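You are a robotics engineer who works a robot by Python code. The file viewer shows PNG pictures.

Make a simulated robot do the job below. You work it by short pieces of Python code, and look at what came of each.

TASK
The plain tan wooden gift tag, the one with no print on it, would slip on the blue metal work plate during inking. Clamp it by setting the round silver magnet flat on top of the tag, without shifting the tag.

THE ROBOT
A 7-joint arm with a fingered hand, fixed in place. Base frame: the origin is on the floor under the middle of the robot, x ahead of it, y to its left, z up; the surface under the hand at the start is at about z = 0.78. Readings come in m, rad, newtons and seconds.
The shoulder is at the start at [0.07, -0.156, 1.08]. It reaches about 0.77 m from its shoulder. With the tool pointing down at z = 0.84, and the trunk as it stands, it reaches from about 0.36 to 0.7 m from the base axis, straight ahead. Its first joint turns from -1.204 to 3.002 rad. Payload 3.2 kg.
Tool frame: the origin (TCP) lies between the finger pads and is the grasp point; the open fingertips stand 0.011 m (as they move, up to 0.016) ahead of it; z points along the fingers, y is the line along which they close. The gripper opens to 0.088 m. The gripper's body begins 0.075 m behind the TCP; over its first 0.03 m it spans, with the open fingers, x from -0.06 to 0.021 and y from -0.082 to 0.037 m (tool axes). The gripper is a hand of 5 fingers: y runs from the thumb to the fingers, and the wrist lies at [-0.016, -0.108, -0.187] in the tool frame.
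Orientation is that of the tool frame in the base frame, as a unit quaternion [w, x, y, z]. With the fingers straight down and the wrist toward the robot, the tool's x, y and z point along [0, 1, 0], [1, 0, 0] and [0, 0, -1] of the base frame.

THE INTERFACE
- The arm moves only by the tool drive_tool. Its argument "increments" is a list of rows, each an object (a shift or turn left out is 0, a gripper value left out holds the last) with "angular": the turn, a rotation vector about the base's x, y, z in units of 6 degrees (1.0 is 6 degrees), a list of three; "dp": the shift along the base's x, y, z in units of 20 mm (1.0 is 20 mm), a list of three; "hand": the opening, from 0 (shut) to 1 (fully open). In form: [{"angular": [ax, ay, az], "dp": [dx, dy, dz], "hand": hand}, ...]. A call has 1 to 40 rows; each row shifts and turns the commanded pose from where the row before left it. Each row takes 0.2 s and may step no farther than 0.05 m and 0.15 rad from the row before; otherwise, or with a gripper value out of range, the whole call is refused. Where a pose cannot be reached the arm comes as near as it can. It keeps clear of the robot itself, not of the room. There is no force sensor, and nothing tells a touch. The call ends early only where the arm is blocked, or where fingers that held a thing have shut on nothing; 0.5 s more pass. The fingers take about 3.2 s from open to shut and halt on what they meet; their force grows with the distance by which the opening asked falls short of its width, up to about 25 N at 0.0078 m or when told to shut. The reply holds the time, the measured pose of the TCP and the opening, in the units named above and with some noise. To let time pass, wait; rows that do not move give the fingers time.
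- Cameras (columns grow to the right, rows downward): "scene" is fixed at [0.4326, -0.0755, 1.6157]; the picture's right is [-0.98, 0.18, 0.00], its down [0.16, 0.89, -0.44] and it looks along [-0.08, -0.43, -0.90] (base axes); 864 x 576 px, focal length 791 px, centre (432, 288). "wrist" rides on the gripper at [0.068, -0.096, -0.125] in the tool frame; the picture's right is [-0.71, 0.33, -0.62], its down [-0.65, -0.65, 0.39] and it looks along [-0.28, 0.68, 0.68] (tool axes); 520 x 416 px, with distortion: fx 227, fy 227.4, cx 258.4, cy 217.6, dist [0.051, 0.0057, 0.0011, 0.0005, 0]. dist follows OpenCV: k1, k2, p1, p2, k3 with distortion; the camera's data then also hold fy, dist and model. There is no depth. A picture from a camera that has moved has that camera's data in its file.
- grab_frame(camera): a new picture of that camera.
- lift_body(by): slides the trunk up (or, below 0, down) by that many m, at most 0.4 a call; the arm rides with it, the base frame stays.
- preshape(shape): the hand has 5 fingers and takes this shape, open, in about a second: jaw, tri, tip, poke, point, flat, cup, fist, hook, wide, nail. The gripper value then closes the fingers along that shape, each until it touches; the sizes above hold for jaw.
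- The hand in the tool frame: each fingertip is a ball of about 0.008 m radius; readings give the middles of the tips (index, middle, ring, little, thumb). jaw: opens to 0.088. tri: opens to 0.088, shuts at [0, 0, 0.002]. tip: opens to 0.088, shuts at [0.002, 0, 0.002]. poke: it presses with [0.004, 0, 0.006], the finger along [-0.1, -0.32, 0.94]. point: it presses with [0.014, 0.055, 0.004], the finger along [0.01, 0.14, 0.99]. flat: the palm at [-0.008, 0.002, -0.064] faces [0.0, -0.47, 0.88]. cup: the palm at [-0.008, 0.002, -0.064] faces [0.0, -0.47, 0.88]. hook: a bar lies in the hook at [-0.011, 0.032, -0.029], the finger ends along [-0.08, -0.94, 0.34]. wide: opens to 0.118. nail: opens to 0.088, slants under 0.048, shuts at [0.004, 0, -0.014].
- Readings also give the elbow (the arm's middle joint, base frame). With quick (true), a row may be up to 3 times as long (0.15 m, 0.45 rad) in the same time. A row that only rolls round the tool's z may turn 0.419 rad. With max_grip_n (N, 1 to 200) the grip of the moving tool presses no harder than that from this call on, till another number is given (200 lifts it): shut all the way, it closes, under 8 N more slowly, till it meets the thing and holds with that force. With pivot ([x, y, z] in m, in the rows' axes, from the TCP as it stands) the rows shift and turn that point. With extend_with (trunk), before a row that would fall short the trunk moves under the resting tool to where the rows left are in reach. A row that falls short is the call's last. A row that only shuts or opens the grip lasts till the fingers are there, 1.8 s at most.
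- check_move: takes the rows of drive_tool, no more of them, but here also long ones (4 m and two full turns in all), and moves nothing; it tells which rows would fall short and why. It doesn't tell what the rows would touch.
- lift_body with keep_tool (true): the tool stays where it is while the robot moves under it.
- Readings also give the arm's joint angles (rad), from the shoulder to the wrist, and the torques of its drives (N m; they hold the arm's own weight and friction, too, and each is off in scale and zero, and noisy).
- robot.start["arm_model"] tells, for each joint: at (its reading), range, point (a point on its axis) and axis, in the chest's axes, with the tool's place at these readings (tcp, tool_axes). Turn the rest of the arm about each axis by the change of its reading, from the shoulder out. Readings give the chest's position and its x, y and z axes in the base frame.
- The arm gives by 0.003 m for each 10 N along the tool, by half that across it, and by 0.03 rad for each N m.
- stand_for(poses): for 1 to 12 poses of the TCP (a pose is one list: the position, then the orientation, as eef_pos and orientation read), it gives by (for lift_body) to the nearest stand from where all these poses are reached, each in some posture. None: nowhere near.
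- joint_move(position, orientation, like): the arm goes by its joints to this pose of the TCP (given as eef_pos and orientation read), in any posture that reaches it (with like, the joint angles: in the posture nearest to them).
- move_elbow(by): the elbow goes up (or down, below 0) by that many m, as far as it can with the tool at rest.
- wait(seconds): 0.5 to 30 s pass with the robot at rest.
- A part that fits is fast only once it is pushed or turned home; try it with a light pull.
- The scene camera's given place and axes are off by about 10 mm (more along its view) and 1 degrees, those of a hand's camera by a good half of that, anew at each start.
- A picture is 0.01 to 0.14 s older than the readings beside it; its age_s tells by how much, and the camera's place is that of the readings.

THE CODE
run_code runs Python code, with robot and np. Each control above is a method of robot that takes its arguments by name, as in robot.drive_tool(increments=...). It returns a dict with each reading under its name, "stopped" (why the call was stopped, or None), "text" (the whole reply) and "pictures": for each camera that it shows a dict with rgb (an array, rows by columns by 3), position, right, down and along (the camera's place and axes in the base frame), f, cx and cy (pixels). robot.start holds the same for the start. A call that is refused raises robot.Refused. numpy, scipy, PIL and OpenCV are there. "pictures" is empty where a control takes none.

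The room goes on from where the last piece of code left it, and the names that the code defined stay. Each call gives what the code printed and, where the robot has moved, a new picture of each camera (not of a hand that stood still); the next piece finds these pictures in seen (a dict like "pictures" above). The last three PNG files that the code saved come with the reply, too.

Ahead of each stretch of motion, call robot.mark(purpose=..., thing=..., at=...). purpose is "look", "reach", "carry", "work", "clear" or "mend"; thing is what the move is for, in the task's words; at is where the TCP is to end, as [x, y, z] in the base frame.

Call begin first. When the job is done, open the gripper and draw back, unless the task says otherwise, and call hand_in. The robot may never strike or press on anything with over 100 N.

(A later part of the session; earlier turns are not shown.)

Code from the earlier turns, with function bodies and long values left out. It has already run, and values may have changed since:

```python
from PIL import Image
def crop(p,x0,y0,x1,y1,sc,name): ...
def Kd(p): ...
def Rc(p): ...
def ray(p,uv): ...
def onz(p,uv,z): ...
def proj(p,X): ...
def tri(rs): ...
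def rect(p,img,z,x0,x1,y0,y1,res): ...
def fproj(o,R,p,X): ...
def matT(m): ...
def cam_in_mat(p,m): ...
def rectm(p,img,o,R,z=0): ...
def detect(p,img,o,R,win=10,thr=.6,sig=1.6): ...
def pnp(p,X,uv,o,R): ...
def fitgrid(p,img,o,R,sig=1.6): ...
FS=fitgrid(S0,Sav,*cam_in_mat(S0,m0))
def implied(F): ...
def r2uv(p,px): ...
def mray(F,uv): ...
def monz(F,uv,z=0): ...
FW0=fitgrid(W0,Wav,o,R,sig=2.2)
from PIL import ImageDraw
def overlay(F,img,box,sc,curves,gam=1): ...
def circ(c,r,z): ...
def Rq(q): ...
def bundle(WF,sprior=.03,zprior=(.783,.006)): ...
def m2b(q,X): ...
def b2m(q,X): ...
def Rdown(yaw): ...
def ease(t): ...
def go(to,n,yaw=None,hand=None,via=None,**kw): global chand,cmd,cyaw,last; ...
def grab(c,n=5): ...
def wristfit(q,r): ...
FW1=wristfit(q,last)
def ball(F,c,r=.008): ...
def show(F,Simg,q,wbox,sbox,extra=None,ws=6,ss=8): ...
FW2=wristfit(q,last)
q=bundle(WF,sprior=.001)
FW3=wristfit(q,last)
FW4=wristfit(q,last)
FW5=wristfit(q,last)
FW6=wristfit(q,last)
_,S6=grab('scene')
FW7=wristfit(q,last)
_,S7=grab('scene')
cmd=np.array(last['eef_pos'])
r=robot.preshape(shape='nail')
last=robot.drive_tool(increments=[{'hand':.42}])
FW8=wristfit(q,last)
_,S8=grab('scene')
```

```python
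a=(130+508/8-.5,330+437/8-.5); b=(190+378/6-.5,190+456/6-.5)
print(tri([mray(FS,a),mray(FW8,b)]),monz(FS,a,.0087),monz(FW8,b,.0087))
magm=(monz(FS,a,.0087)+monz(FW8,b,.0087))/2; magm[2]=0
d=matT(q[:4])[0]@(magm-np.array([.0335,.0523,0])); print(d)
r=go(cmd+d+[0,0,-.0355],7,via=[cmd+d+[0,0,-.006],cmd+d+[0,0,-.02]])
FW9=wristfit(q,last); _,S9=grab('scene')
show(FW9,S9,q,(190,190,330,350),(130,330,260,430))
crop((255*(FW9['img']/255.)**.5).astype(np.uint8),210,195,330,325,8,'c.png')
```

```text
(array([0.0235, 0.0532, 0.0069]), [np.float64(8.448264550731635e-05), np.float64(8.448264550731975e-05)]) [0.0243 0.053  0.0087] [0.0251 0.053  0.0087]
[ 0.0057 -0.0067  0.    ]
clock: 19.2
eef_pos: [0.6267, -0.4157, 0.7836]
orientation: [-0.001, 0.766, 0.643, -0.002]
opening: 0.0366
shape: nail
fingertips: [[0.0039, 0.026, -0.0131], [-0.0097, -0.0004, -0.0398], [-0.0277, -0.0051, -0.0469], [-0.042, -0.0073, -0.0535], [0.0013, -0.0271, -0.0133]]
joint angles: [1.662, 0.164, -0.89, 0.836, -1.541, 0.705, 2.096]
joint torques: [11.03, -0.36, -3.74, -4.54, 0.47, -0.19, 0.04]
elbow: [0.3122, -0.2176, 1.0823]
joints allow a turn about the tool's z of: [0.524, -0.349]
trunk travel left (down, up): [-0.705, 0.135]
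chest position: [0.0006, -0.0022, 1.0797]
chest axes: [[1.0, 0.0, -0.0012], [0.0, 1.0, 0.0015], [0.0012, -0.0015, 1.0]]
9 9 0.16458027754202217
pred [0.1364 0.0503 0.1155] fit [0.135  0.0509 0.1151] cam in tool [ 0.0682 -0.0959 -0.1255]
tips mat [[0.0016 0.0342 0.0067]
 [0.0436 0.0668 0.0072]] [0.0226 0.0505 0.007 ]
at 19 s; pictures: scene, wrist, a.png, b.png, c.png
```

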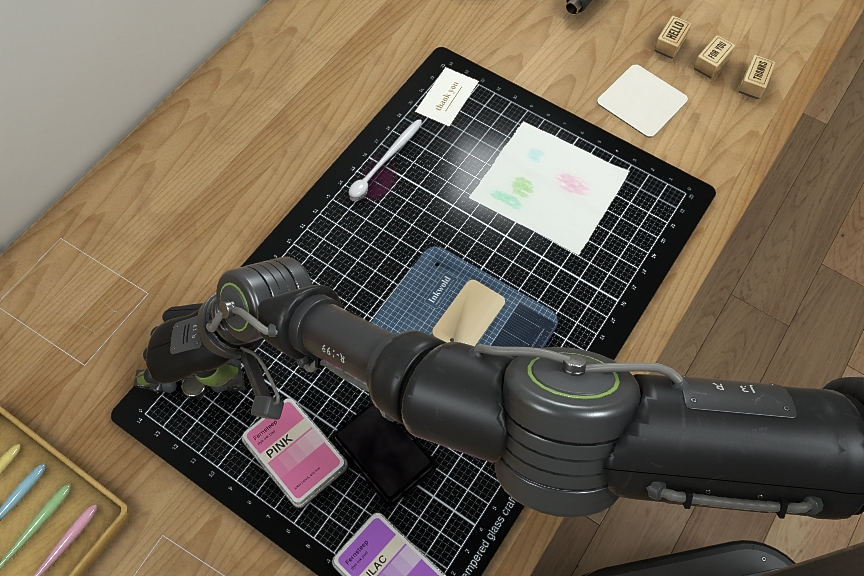

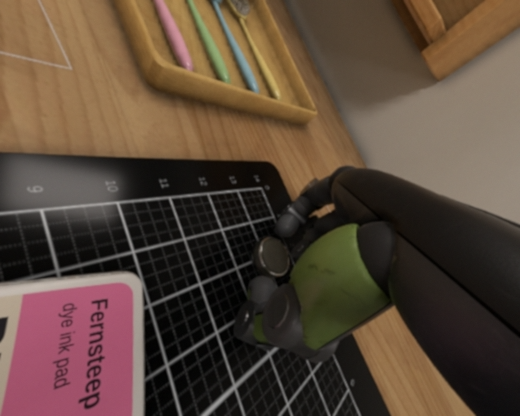

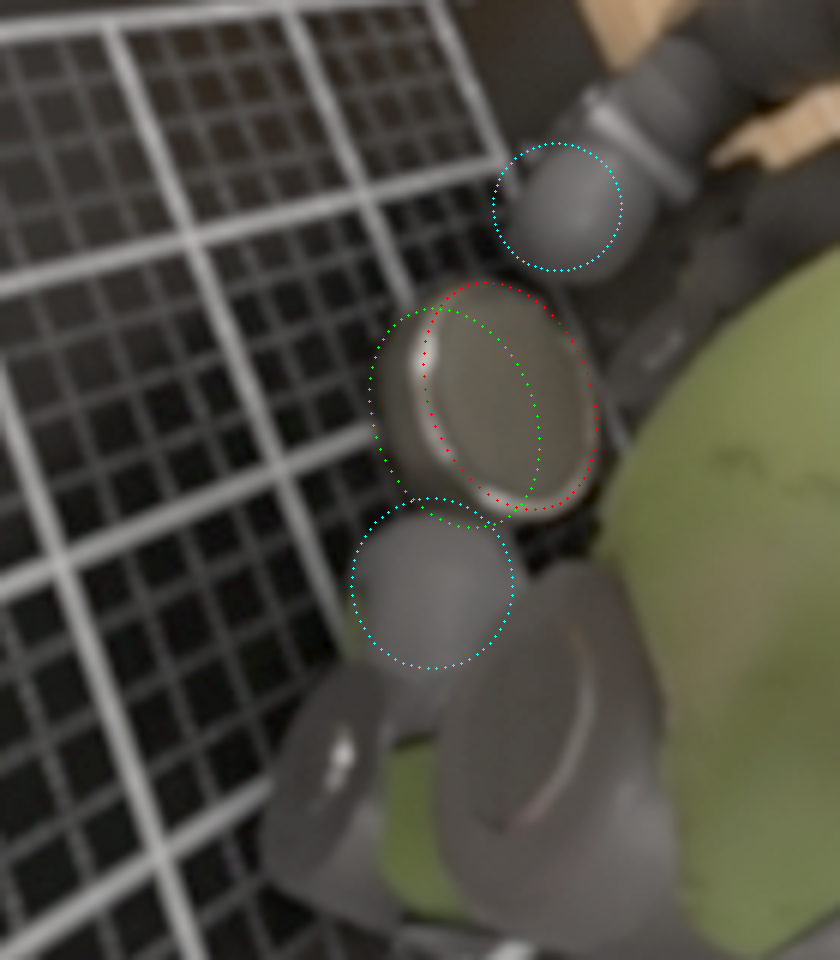

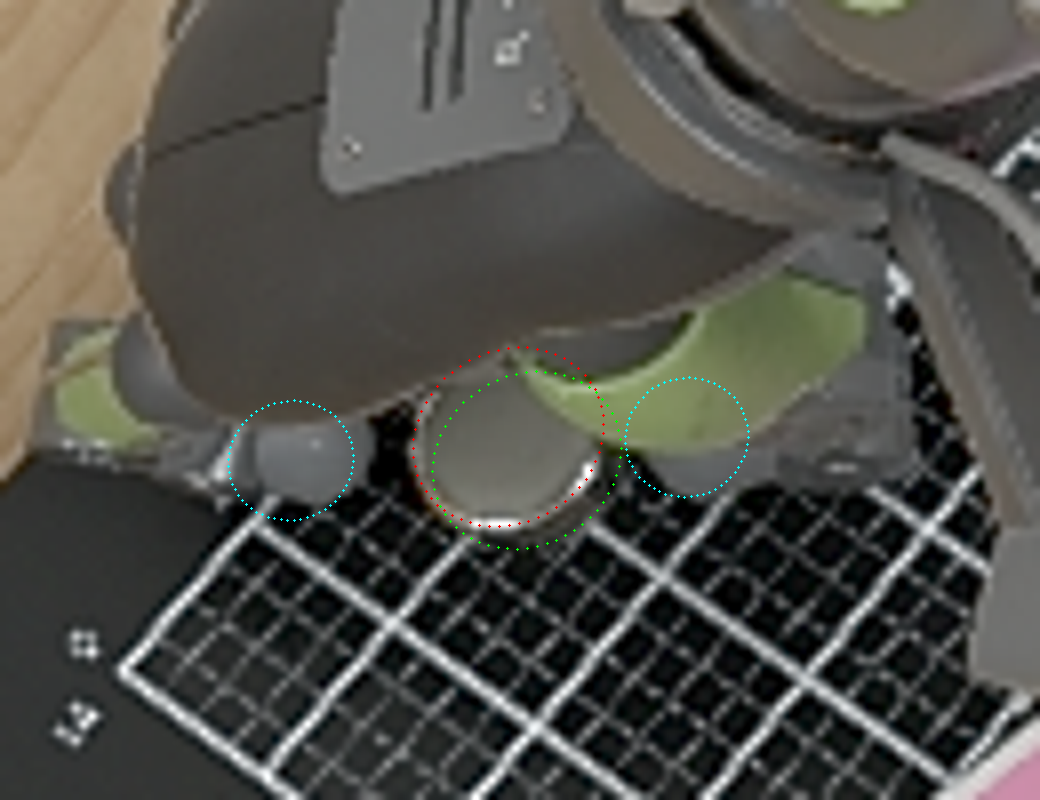

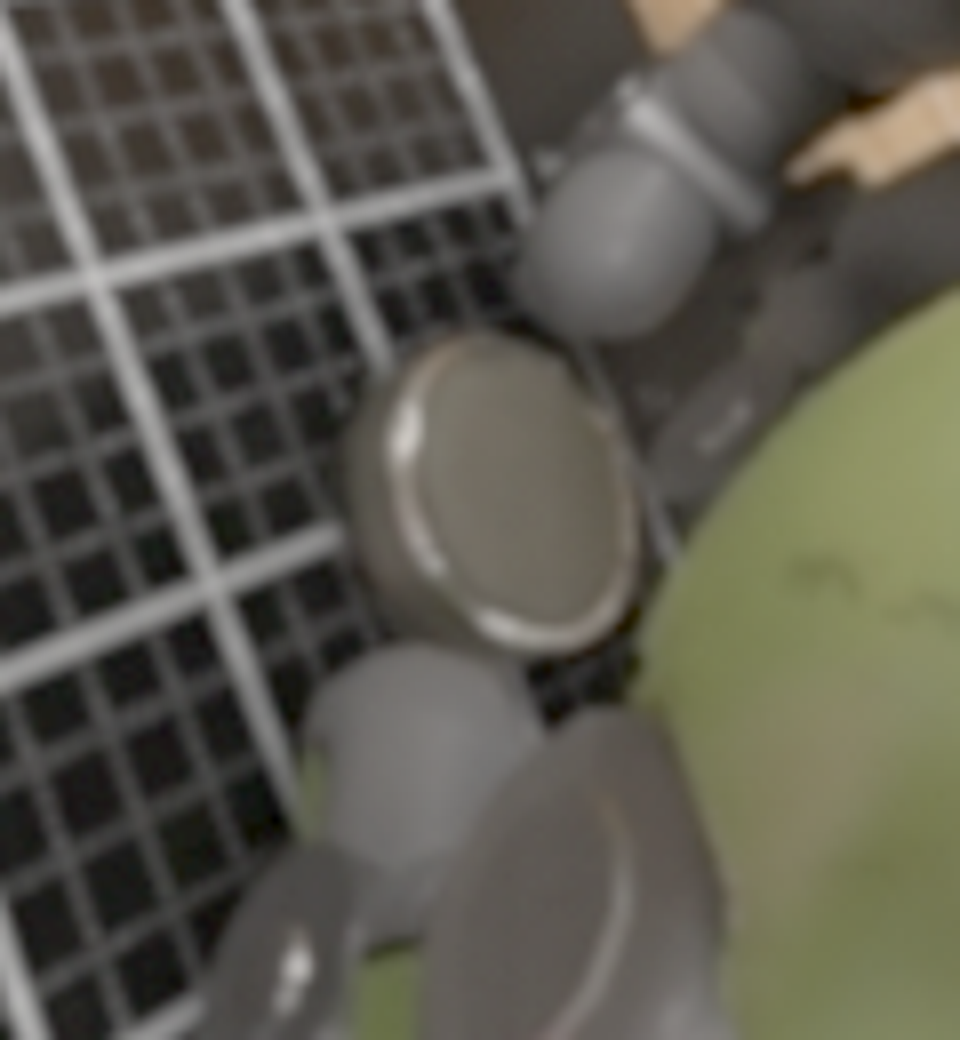

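```python
r=go(cmd+[0,0,-.0025],2)
FW10=wristfit(q,last); _,S10=grab('scene')
show(FW10,S10,q,(190,190,330,350),(130,330,260,430),extra=[(circ(magm,.0127,.008),'red'),(circ(magm,.0127,0),'lime')])
crop((255*(FW10['img']/255.)**.5).astype(np.uint8),210,195,330,325,8,'c.png')
```

```text
clock: 19.9
eef_pos: [0.6267, -0.4167, 0.7818]
orientation: [-0.001, 0.766, 0.643, -0.002]
opening: 0.0366
shape: nail
fingertips: [[0.0039, 0.026, -0.0131], [-0.0097, -0.0004, -0.0398], [-0.0277, -0.0051, -0.0469], [-0.042, -0.0073, -0.0535], [0.0013, -0.0271, -0.0133]]
joint angles: [1.655, 0.168, -0.888, 0.829, -1.539, 0.703, 2.094]
joint torques: [11.1, -0.17, -3.68, -4.55, 0.51, -0.24, 0.0]
elbow: [0.3095, -0.2195, 1.0813]
joints allow a turn about the tool's z of: [0.524, -0.349]
trunk travel left (down, up): [-0.705, 0.135]
chest position: [0.0006, -0.0023, 1.0797]
chest axes: [[1.0, 0.0, -0.0012], [0.0, 1.0, 0.0016], [0.0012, -0.0016, 1.0]]
9 9 0.1720394846688376
pred [0.1362 0.0509 0.1141] fit [0.1347 0.0513 0.1129] cam in tool [ 0.0686 -0.0963 -0.1259]
tips mat [[0.0008 0.035  0.0049]
 [0.0429 0.0675 0.0054]] [0.0219 0.0512 0.0051]
at 20 s; pictures: scene, wrist, a.png, b.png, c.png
```

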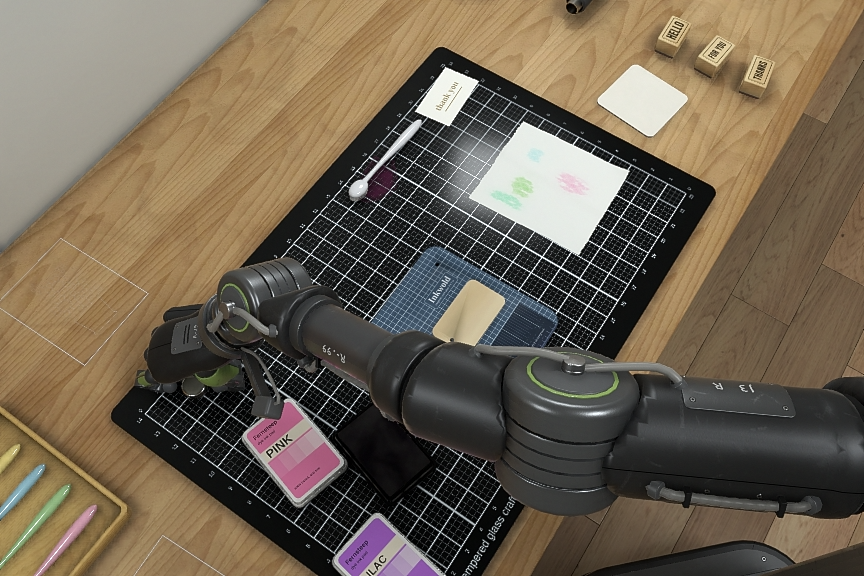

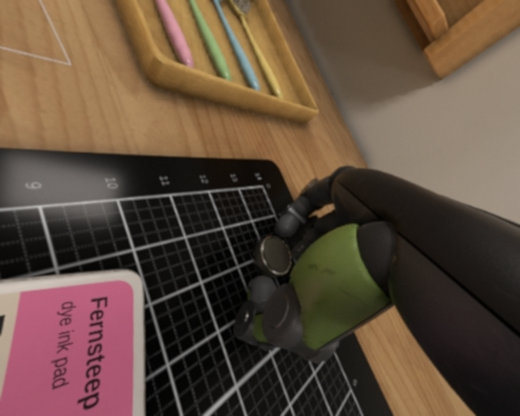

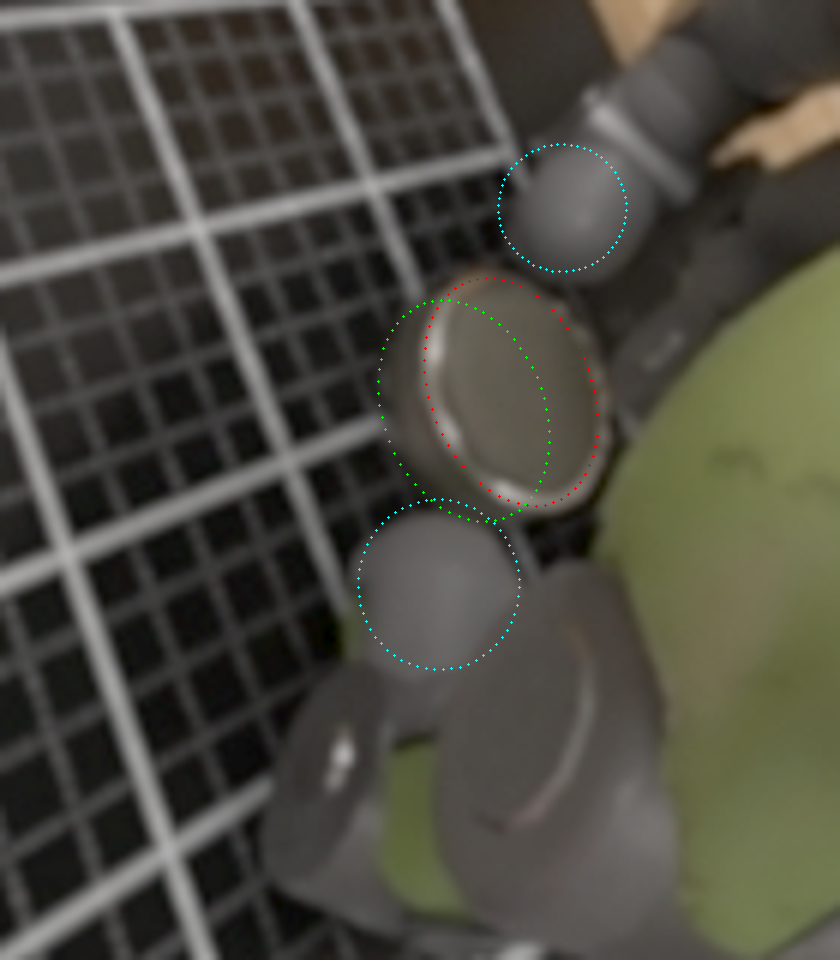

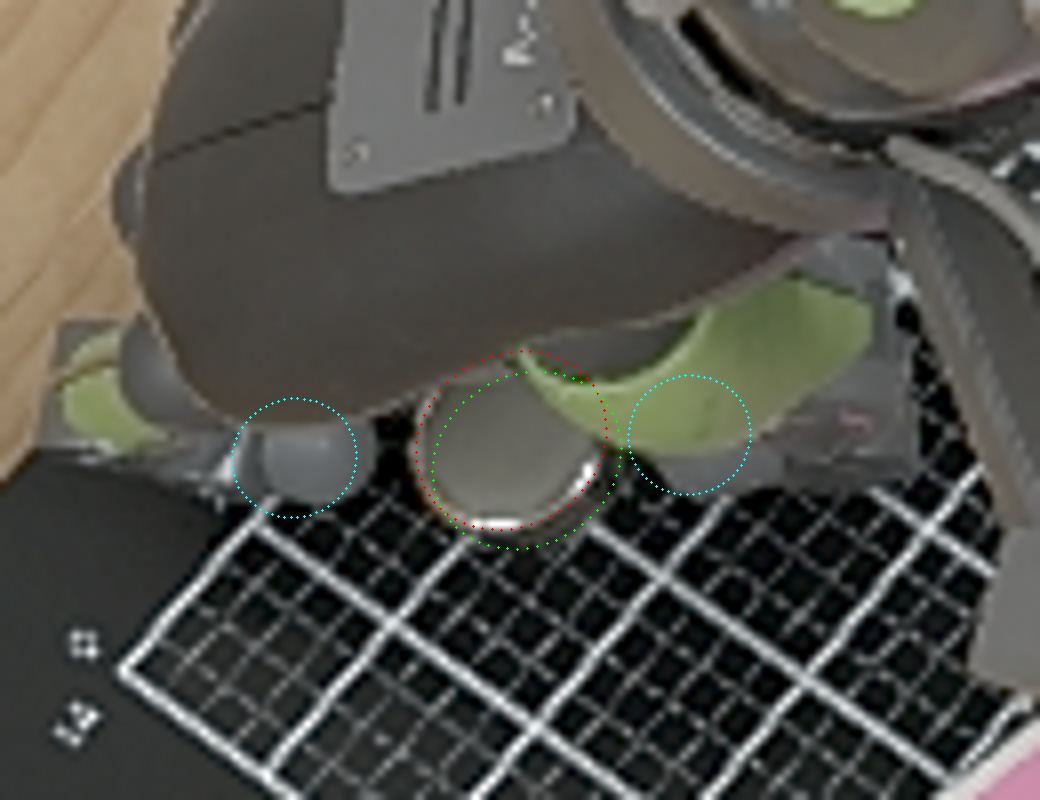

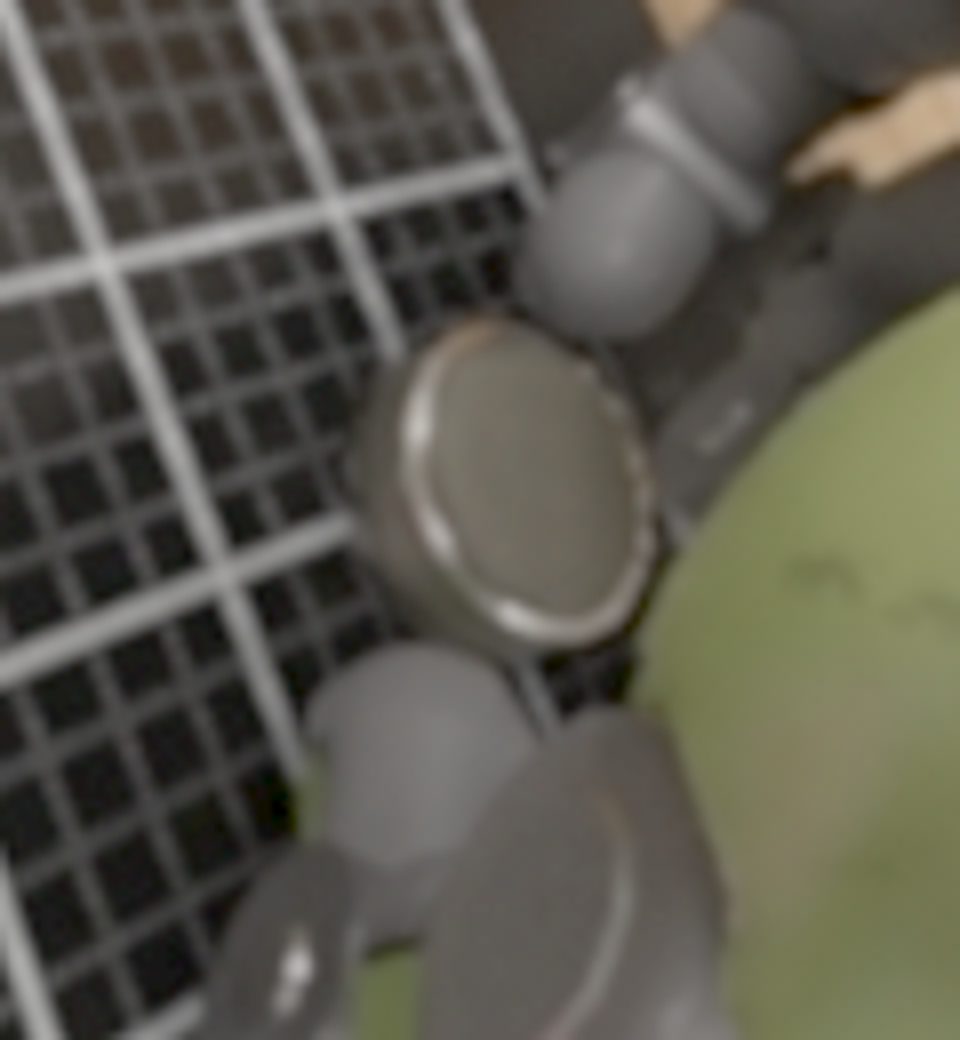

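```python
last=robot.drive_tool(increments=[{'dp':[0.02,0.02,-.05]},{'hand':0.0},{'hand':0.0}],max_grip_n=5); cmd=cmd+[.0004,.0004,-.001]; chand=0
print(last['text'])
FW11=wristfit(q,last); _,S11=grab('scene')
show(FW11,S11,q,(190,190,330,350),(130,330,260,430),extra=[(circ(magm,.0127,.008),'red'),(circ(magm,.0127,0),'lime')])
crop((255*(FW11['img']/255.)**.5).astype(np.uint8),210,195,330,325,8,'c.png')
```

```text
clock: 21.8
eef_pos: [0.6254, -0.4156, 0.7814]
orientation: [-0.001, 0.766, 0.643, -0.002]
opening: 0.0216
shape: nail
fingertips: [[0.0058, 0.0181, -0.0126], [-0.0101, -0.0006, -0.0465], [-0.0284, -0.0046, -0.0519], [-0.0421, -0.0053, -0.0573], [0.0019, -0.0204, -0.0136]]
joint angles: [1.658, 0.162, -0.887, 0.838, -1.536, 0.7, 2.087]
joint torques: [10.86, -0.49, -3.56, -3.99, 0.41, -0.19, 0.01]
elbow: [0.313, -0.2174, 1.0827]
joints allow a turn about the tool's z of: [0.524, -0.349]
trunk travel left (down, up): [-0.705, 0.135]
chest position: [0.0003, -0.0022, 1.0797]
chest axes: [[1.0, 0.0, -0.001], [0.0, 1.0, 0.0015], [0.001, -0.0015, 1.0]]
9 9 0.17143600526963906
pred [0.1364 0.0502 0.112 ] fit [0.136  0.0511 0.1122] cam in tool [ 0.0684 -0.0945 -0.1242]
tips mat [[0.0101 0.0381 0.0041]
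 [0.0395 0.0633 0.0052]] [0.0248 0.0507 0.0046]
at 22 s; pictures: scene, wrist, a.png, b.png, c.png
```

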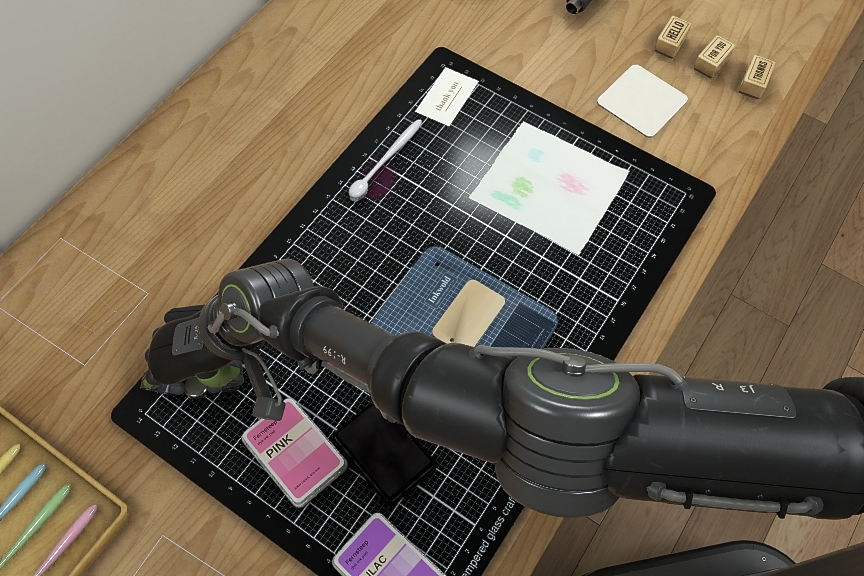

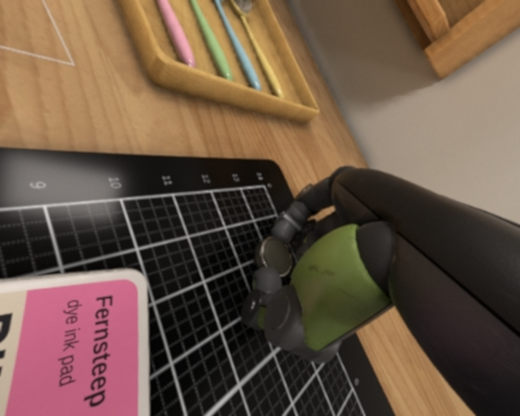

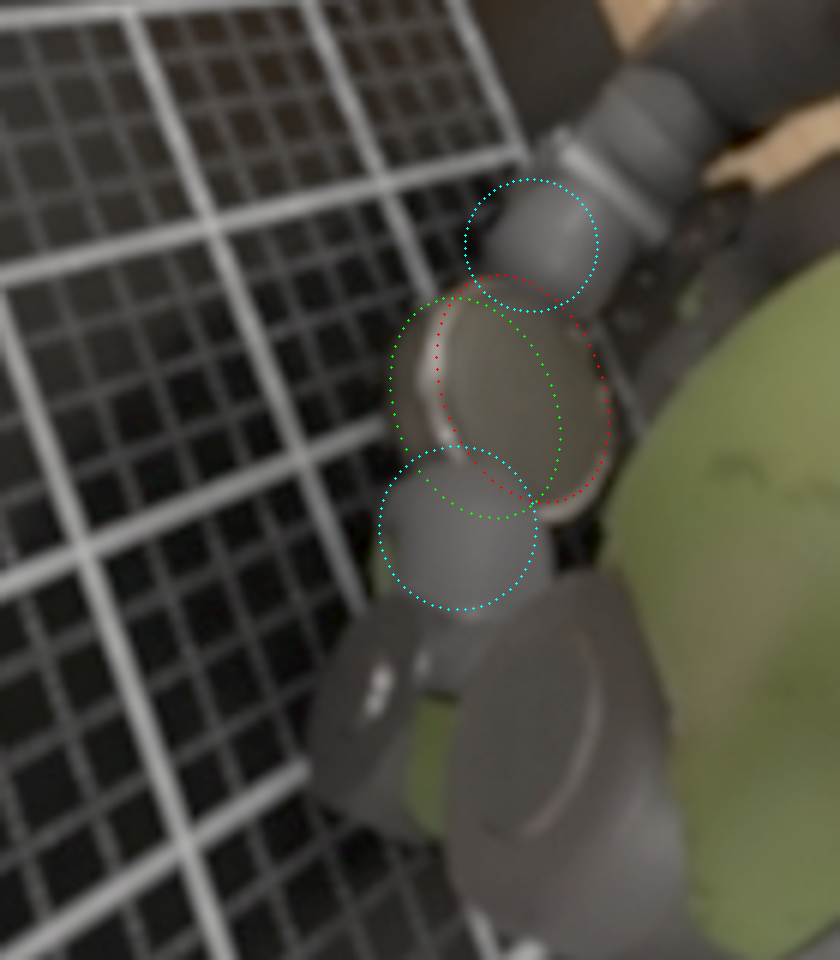

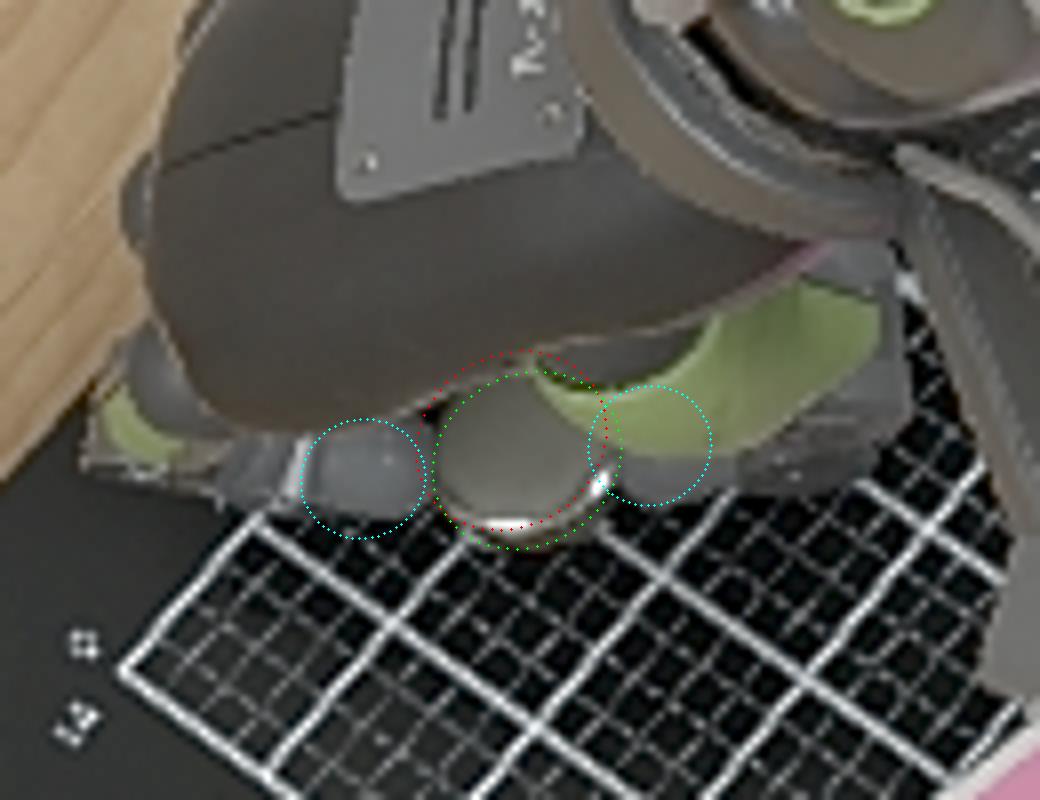

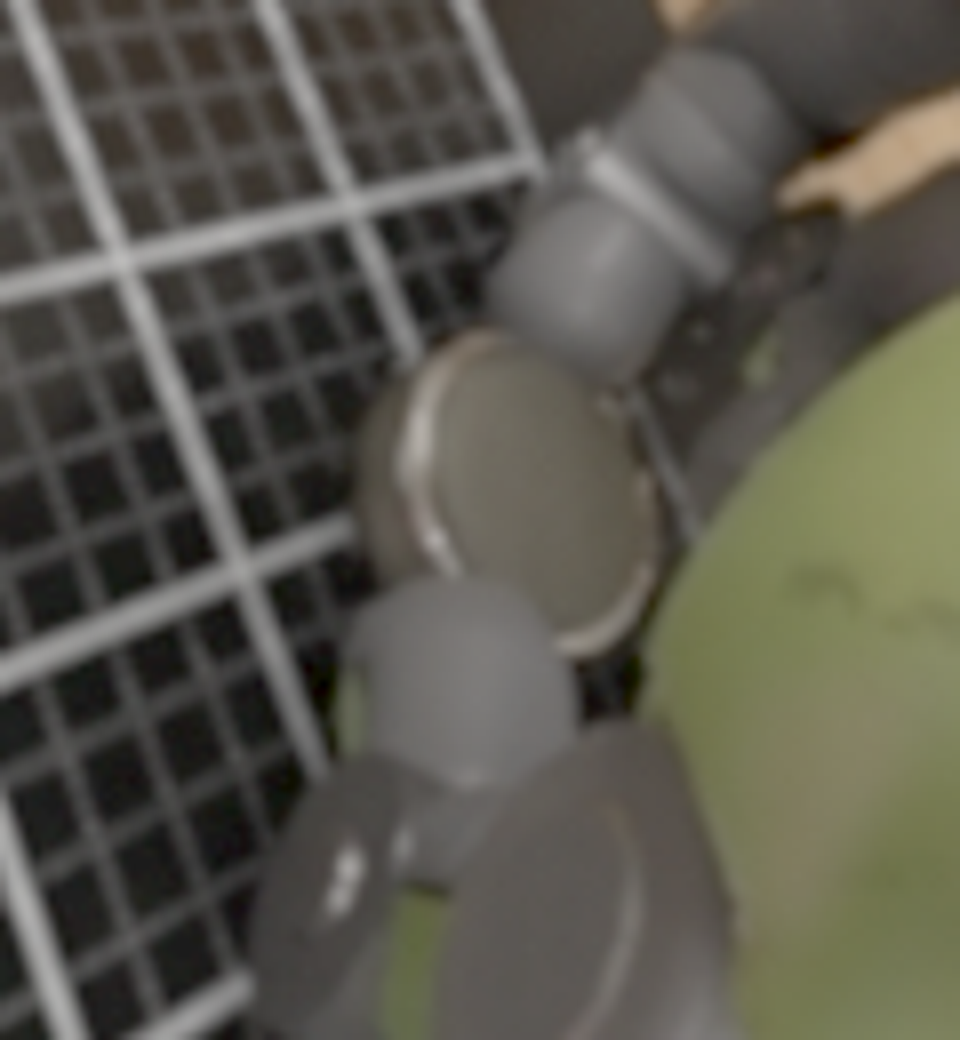

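```python
robot.mark(purpose='carry',thing='round silver magnet',at=[0.319,-0.443,0.787])
last=robot.drive_tool(increments=[{'dp':[0,0,d/20]} for d in (4,7,8,8,8)]); cmd=cmd+[0,0,.035]
print(last['text'])
FW12=wristfit(q,last); _,S12=grab('scene')
crop((255*(S12/255.)**.6).astype(np.uint8),130,320,260,420,8,'b.png')
crop((255*(FW12['img']/255.)**.5).astype(np.uint8),210,195,330,325,8,'c.png')
```

```text
clock: 23.4
eef_pos: [0.6263, -0.4161, 0.817]
orientation: [-0.001, 0.766, 0.643, -0.002]
opening: 0.0102
shape: nail
fingertips: [[0.0063, 0.0106, -0.0154], [-0.0099, -0.001, -0.0402], [-0.0285, -0.0049, -0.0483], [-0.0419, -0.0072, -0.0533], [0.0013, -0.0152, -0.014]]
joint angles: [1.744, 0.127, -0.927, 0.908, -1.566, 0.75, 2.107]
joint torques: [11.1, -1.2, -4.05, -4.16, 0.44, -0.21, 0.07]
elbow: [0.3113, -0.2113, 1.1072]
joints allow a turn about the tool's z of: [0.524, -0.349]
trunk travel left (down, up): [-0.705, 0.135]
chest position: [0.0006, -0.0024, 1.0797]
chest axes: [[1.0, 0.0, -0.0012], [0.0, 1.0, 0.0017], [0.0012, -0.0017, 1.0]]
stopped in row 5: the held thing left the tool; the commanded pose is now the measured one
13 13 0.18019178814980819
pred [0.136  0.0501 0.1483] fit [0.1364 0.0509 0.1475] cam in tool [ 0.0686 -0.0952 -0.1249]
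at 24 s; pictures: scene, wrist, b.png, c.png
```

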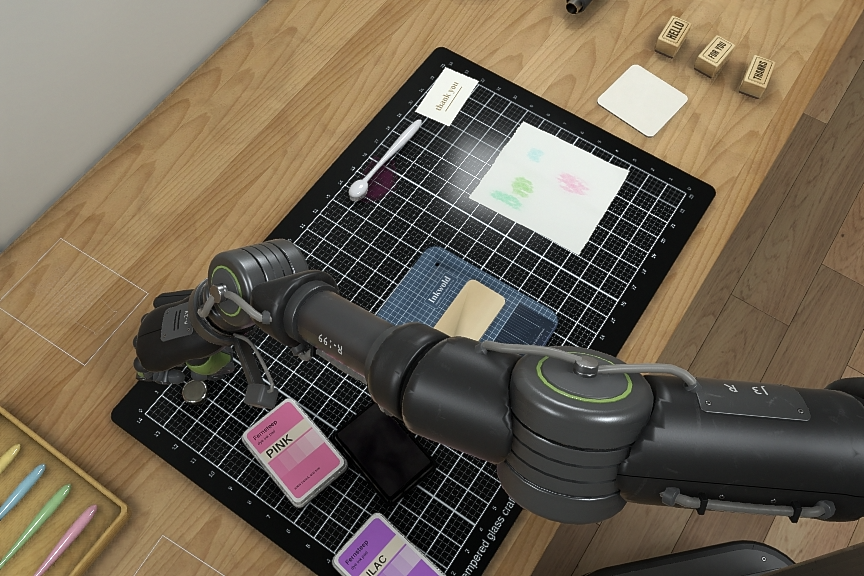

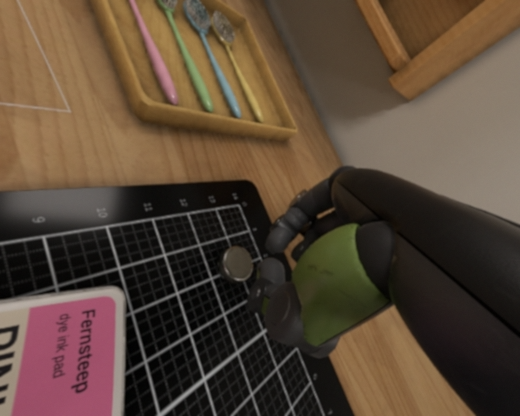

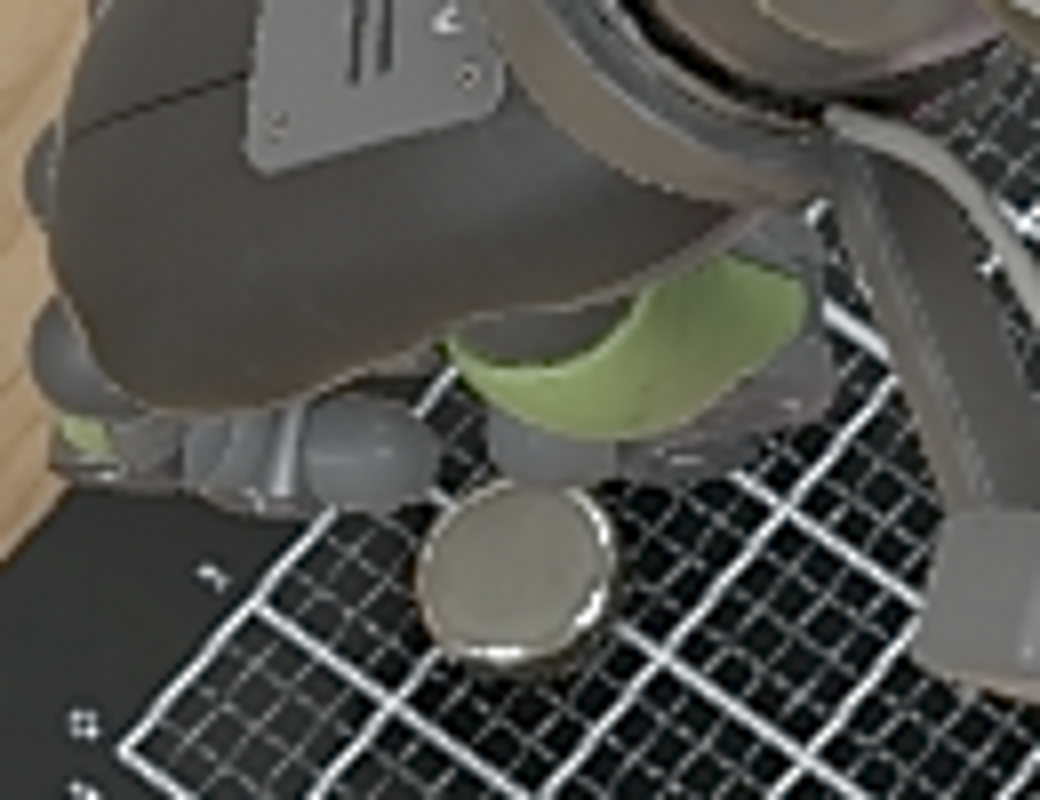

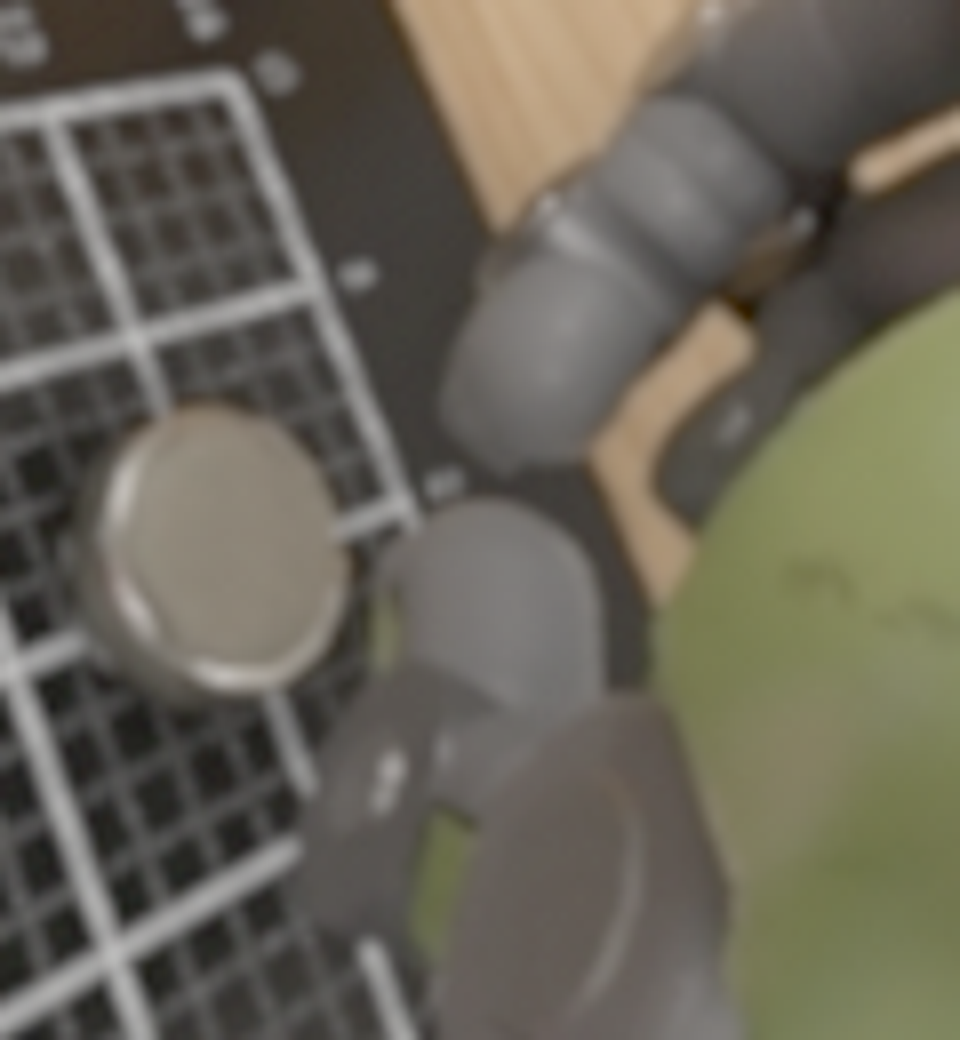

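```python
cmd=np.array(last['eef_pos'])
_,W12b=grab('wrist',12); _,S12b=grab('scene',12)
def enh(im,g=.5): return (255*(im/255.)**g).astype(np.uint8)
def gridcrop(im,box,sc,name,step=5):
    x0,y0,x1,y1=box
    c=im[y0:y1,x0:x1].astype(float); lo,hi=np.percentile(c,[1,97]); c=np.clip((c-lo)/(hi-lo),0,1)*255
    I=Image.fromarray(c.astype(np.uint8)).resize(((x1-x0)*sc,(y1-y0)*sc),Image.BICUBIC); d=ImageDraw.Draw(I)
    for x in range((x0//step+1)*step,x1,step):
        d.text(((x+.5-x0)*sc-8,0),str(x),fill='yellow')
        for y in range((y0//step+1)*step,y1,step):
            u,v=(x+.5-x0)*sc,(y+.5-y0)*sc; d.ellipse([u-1,v-1,u+1,v+1],fill='yellow'); d.text((0,v-5),str(y),fill='yellow')
    I.save(name)
gridcrop(enh(W12b),(212,212,302,302),12,'a.png')
gridcrop(enh(S12b),(150,355,230,412),14,'b.png')
gridcrop(enh(FW11['img']),(232,205,312,300),12,'c.png')
```

```text
at 24 s; pictures: a.png, b.png, c.png
```

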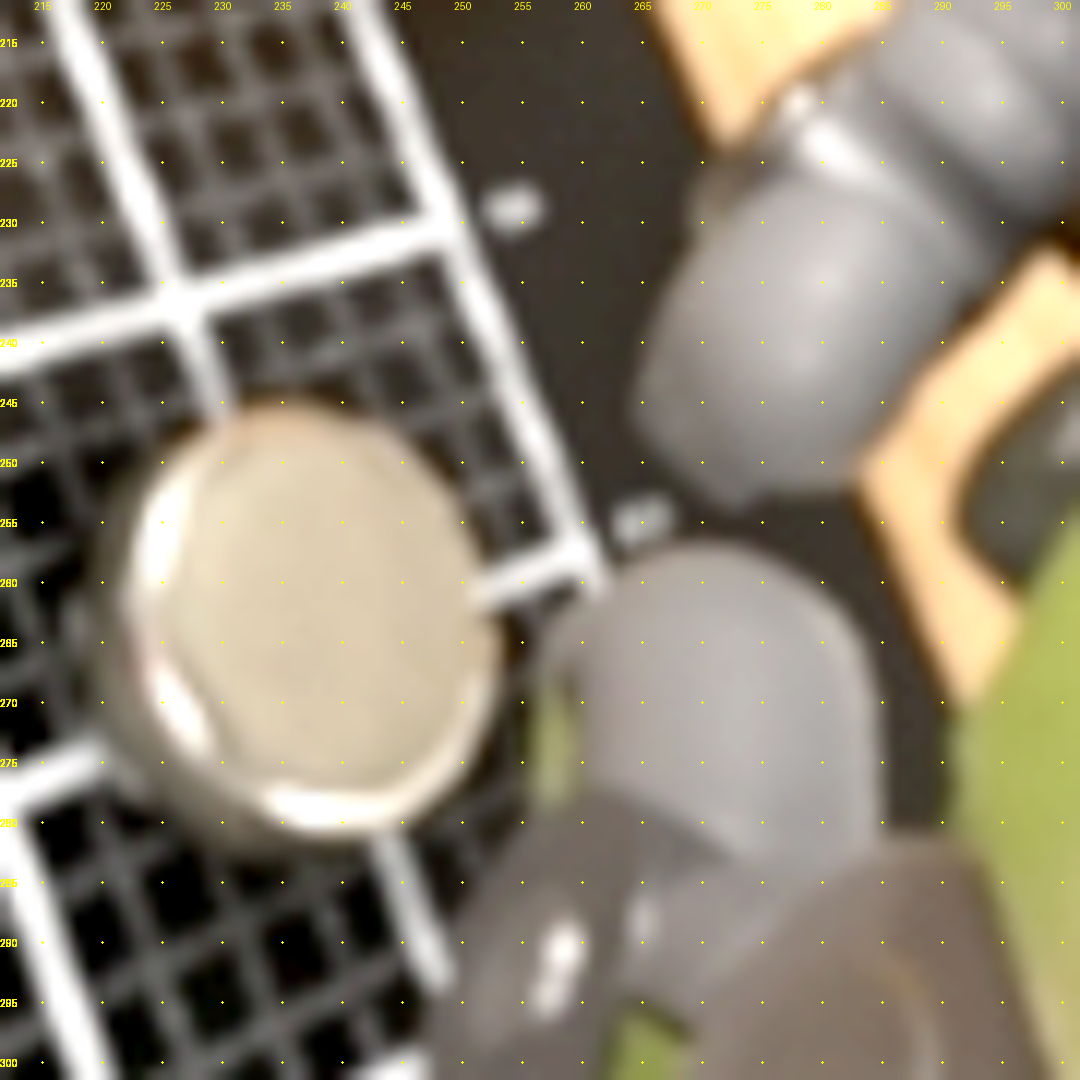

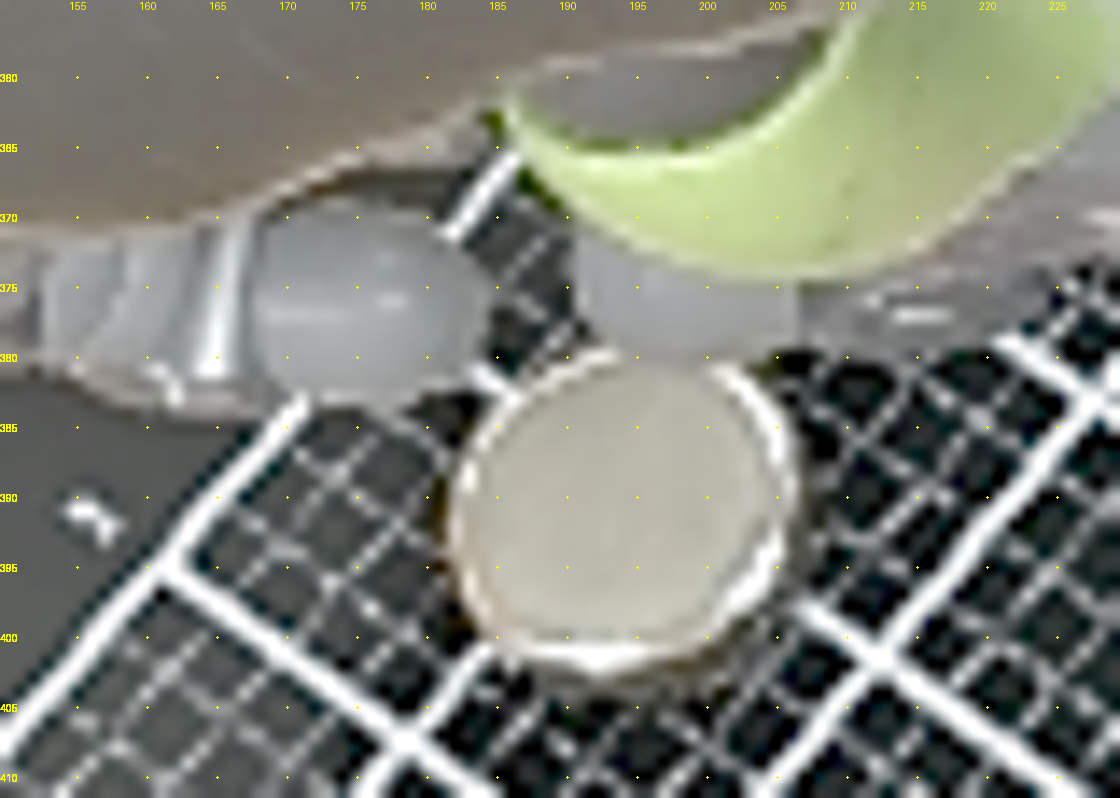

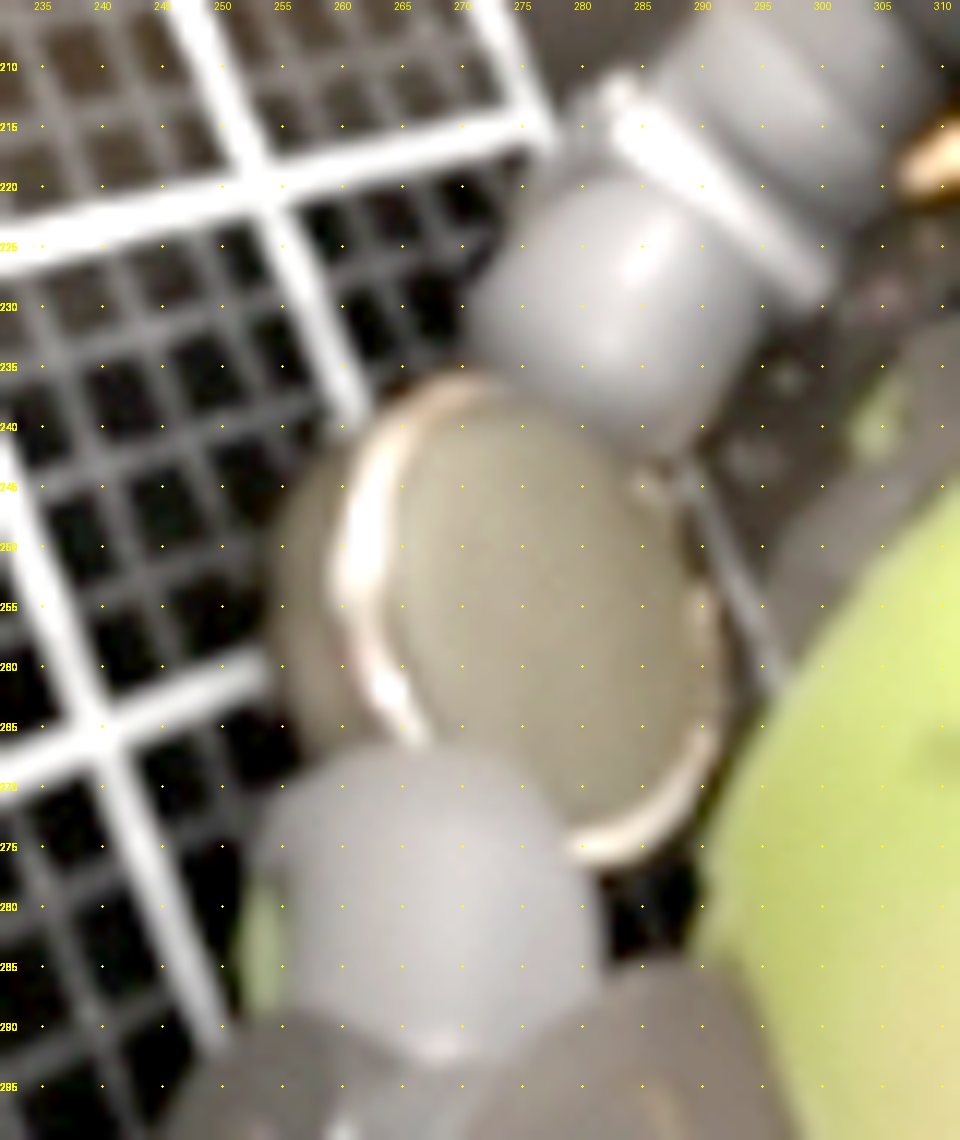

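```python
Rm,tm=matT(q[:4]); Rtm=Rm.T@FW12['Rt']   # tool axes in mat frame
f12={'nail':((184.2,377),(268.3,250.3)),'iball':((176,376),(277.5,241.5)),'tball':((198.3,372.7),(270.5,269.5)),'mag':((194,390.7),(237.6,263))}
T={}
for k,(a,b) in f12.items():
    X,e=tri([mray(FS,a),mray(FW12,b)]); T[k]=X; print(k,X,round(e[0],4),'rel cam, tool axes',Rtm.T@(X-FW12['o']))
print('cam offset from index',FW12['tips'][0]-Rtm.T@(T['iball']-FW12['o']),'thumb',FW12['tips'][4]-Rtm.T@(T['tball']-FW12['o']))
X11,e=tri([mray(FS,(130+523/8-.5,330+440/8-.5)),mray(FW11,(275.8,256.2))]); print('mag in grip',X11,e,Rtm.T@(X11-FW11['o']))
for z in (.007,.008,.009): print(z,Rtm.T@(monz(FW11,(275.8,256.2),z)-FW11['o']))
print([ (F['tcp'][2]-F['o'][2]).round(4) for F in (FW0,FW1,FW2,FW3,FW4,FW5,FW6,FW7,FW8,FW9,FW10,FW11,FW12)])
ims=[]
for h,r_ in ((.007,.013),(.008,.013),(.009,.013)):
    c=monz(FW10,(210+534/8-.5,195+484/8-.5),h); print(h,c,monz(FS,(130+508/8-.5,330+437/8-.5),h))
    ims.append(np.array(overlay(FW10,FW10['img'],(245,228,300,285),10,[(circ(c,r_,h),'red'),(circ(c,r_,0.0006),'lime')],.45)))
Image.fromarray(np.hstack(ims)).save('a.png')
```

```text
nail [0.0252 0.0494 0.0383] 0.0008 rel cam, tool axes [-0.0622  0.0924  0.109 ]
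iball [0.0198 0.0456 0.0439] 0.0 rel cam, tool axes [-0.0622  0.099   0.1033]
tball [0.0371 0.0606 0.0453] 0.0006 rel cam, tool axes [-0.0645  0.0762  0.1021]
mag [0.0293 0.0482 0.0065] 0.0 rel cam, tool axes [-0.0589  0.0899  0.1407]
cam offset from index [ 0.0685 -0.0884 -0.1187] thumb [ 0.0658 -0.0914 -0.1161]
mag in grip [0.0252 0.0541 0.0064] [np.float64(2.3865441929971194e-05), np.float64(2.3865441929992478e-05)] [-0.0657  0.0895  0.1056]
0.007 [-0.0654  0.089   0.105 ]
0.008 [-0.0647  0.0881  0.104 ]
0.009 [-0.0641  0.0873  0.103 ]
[np.float64(0.6688), np.float64(0.6686), np.float64(0.6701), np.float64(0.6685), np.float64(0.6686), np.float64(0.6692), np.float64(0.6692), np.float64(0.67), np.float64(0.6701), np.float64(0.6685), np.float64(0.6689), np.float64(0.6692), np.float64(0.6695)]
0.007 [0.0231 0.0537 0.007 ] [0.0236 0.0532 0.007 ]
0.008 [0.0242 0.0537 0.008 ] [0.024  0.0531 0.008 ]
0.009 [0.0252 0.0537 0.009 ] [0.0245 0.053  0.009 ]
at 24 s; pictures: a.png
```

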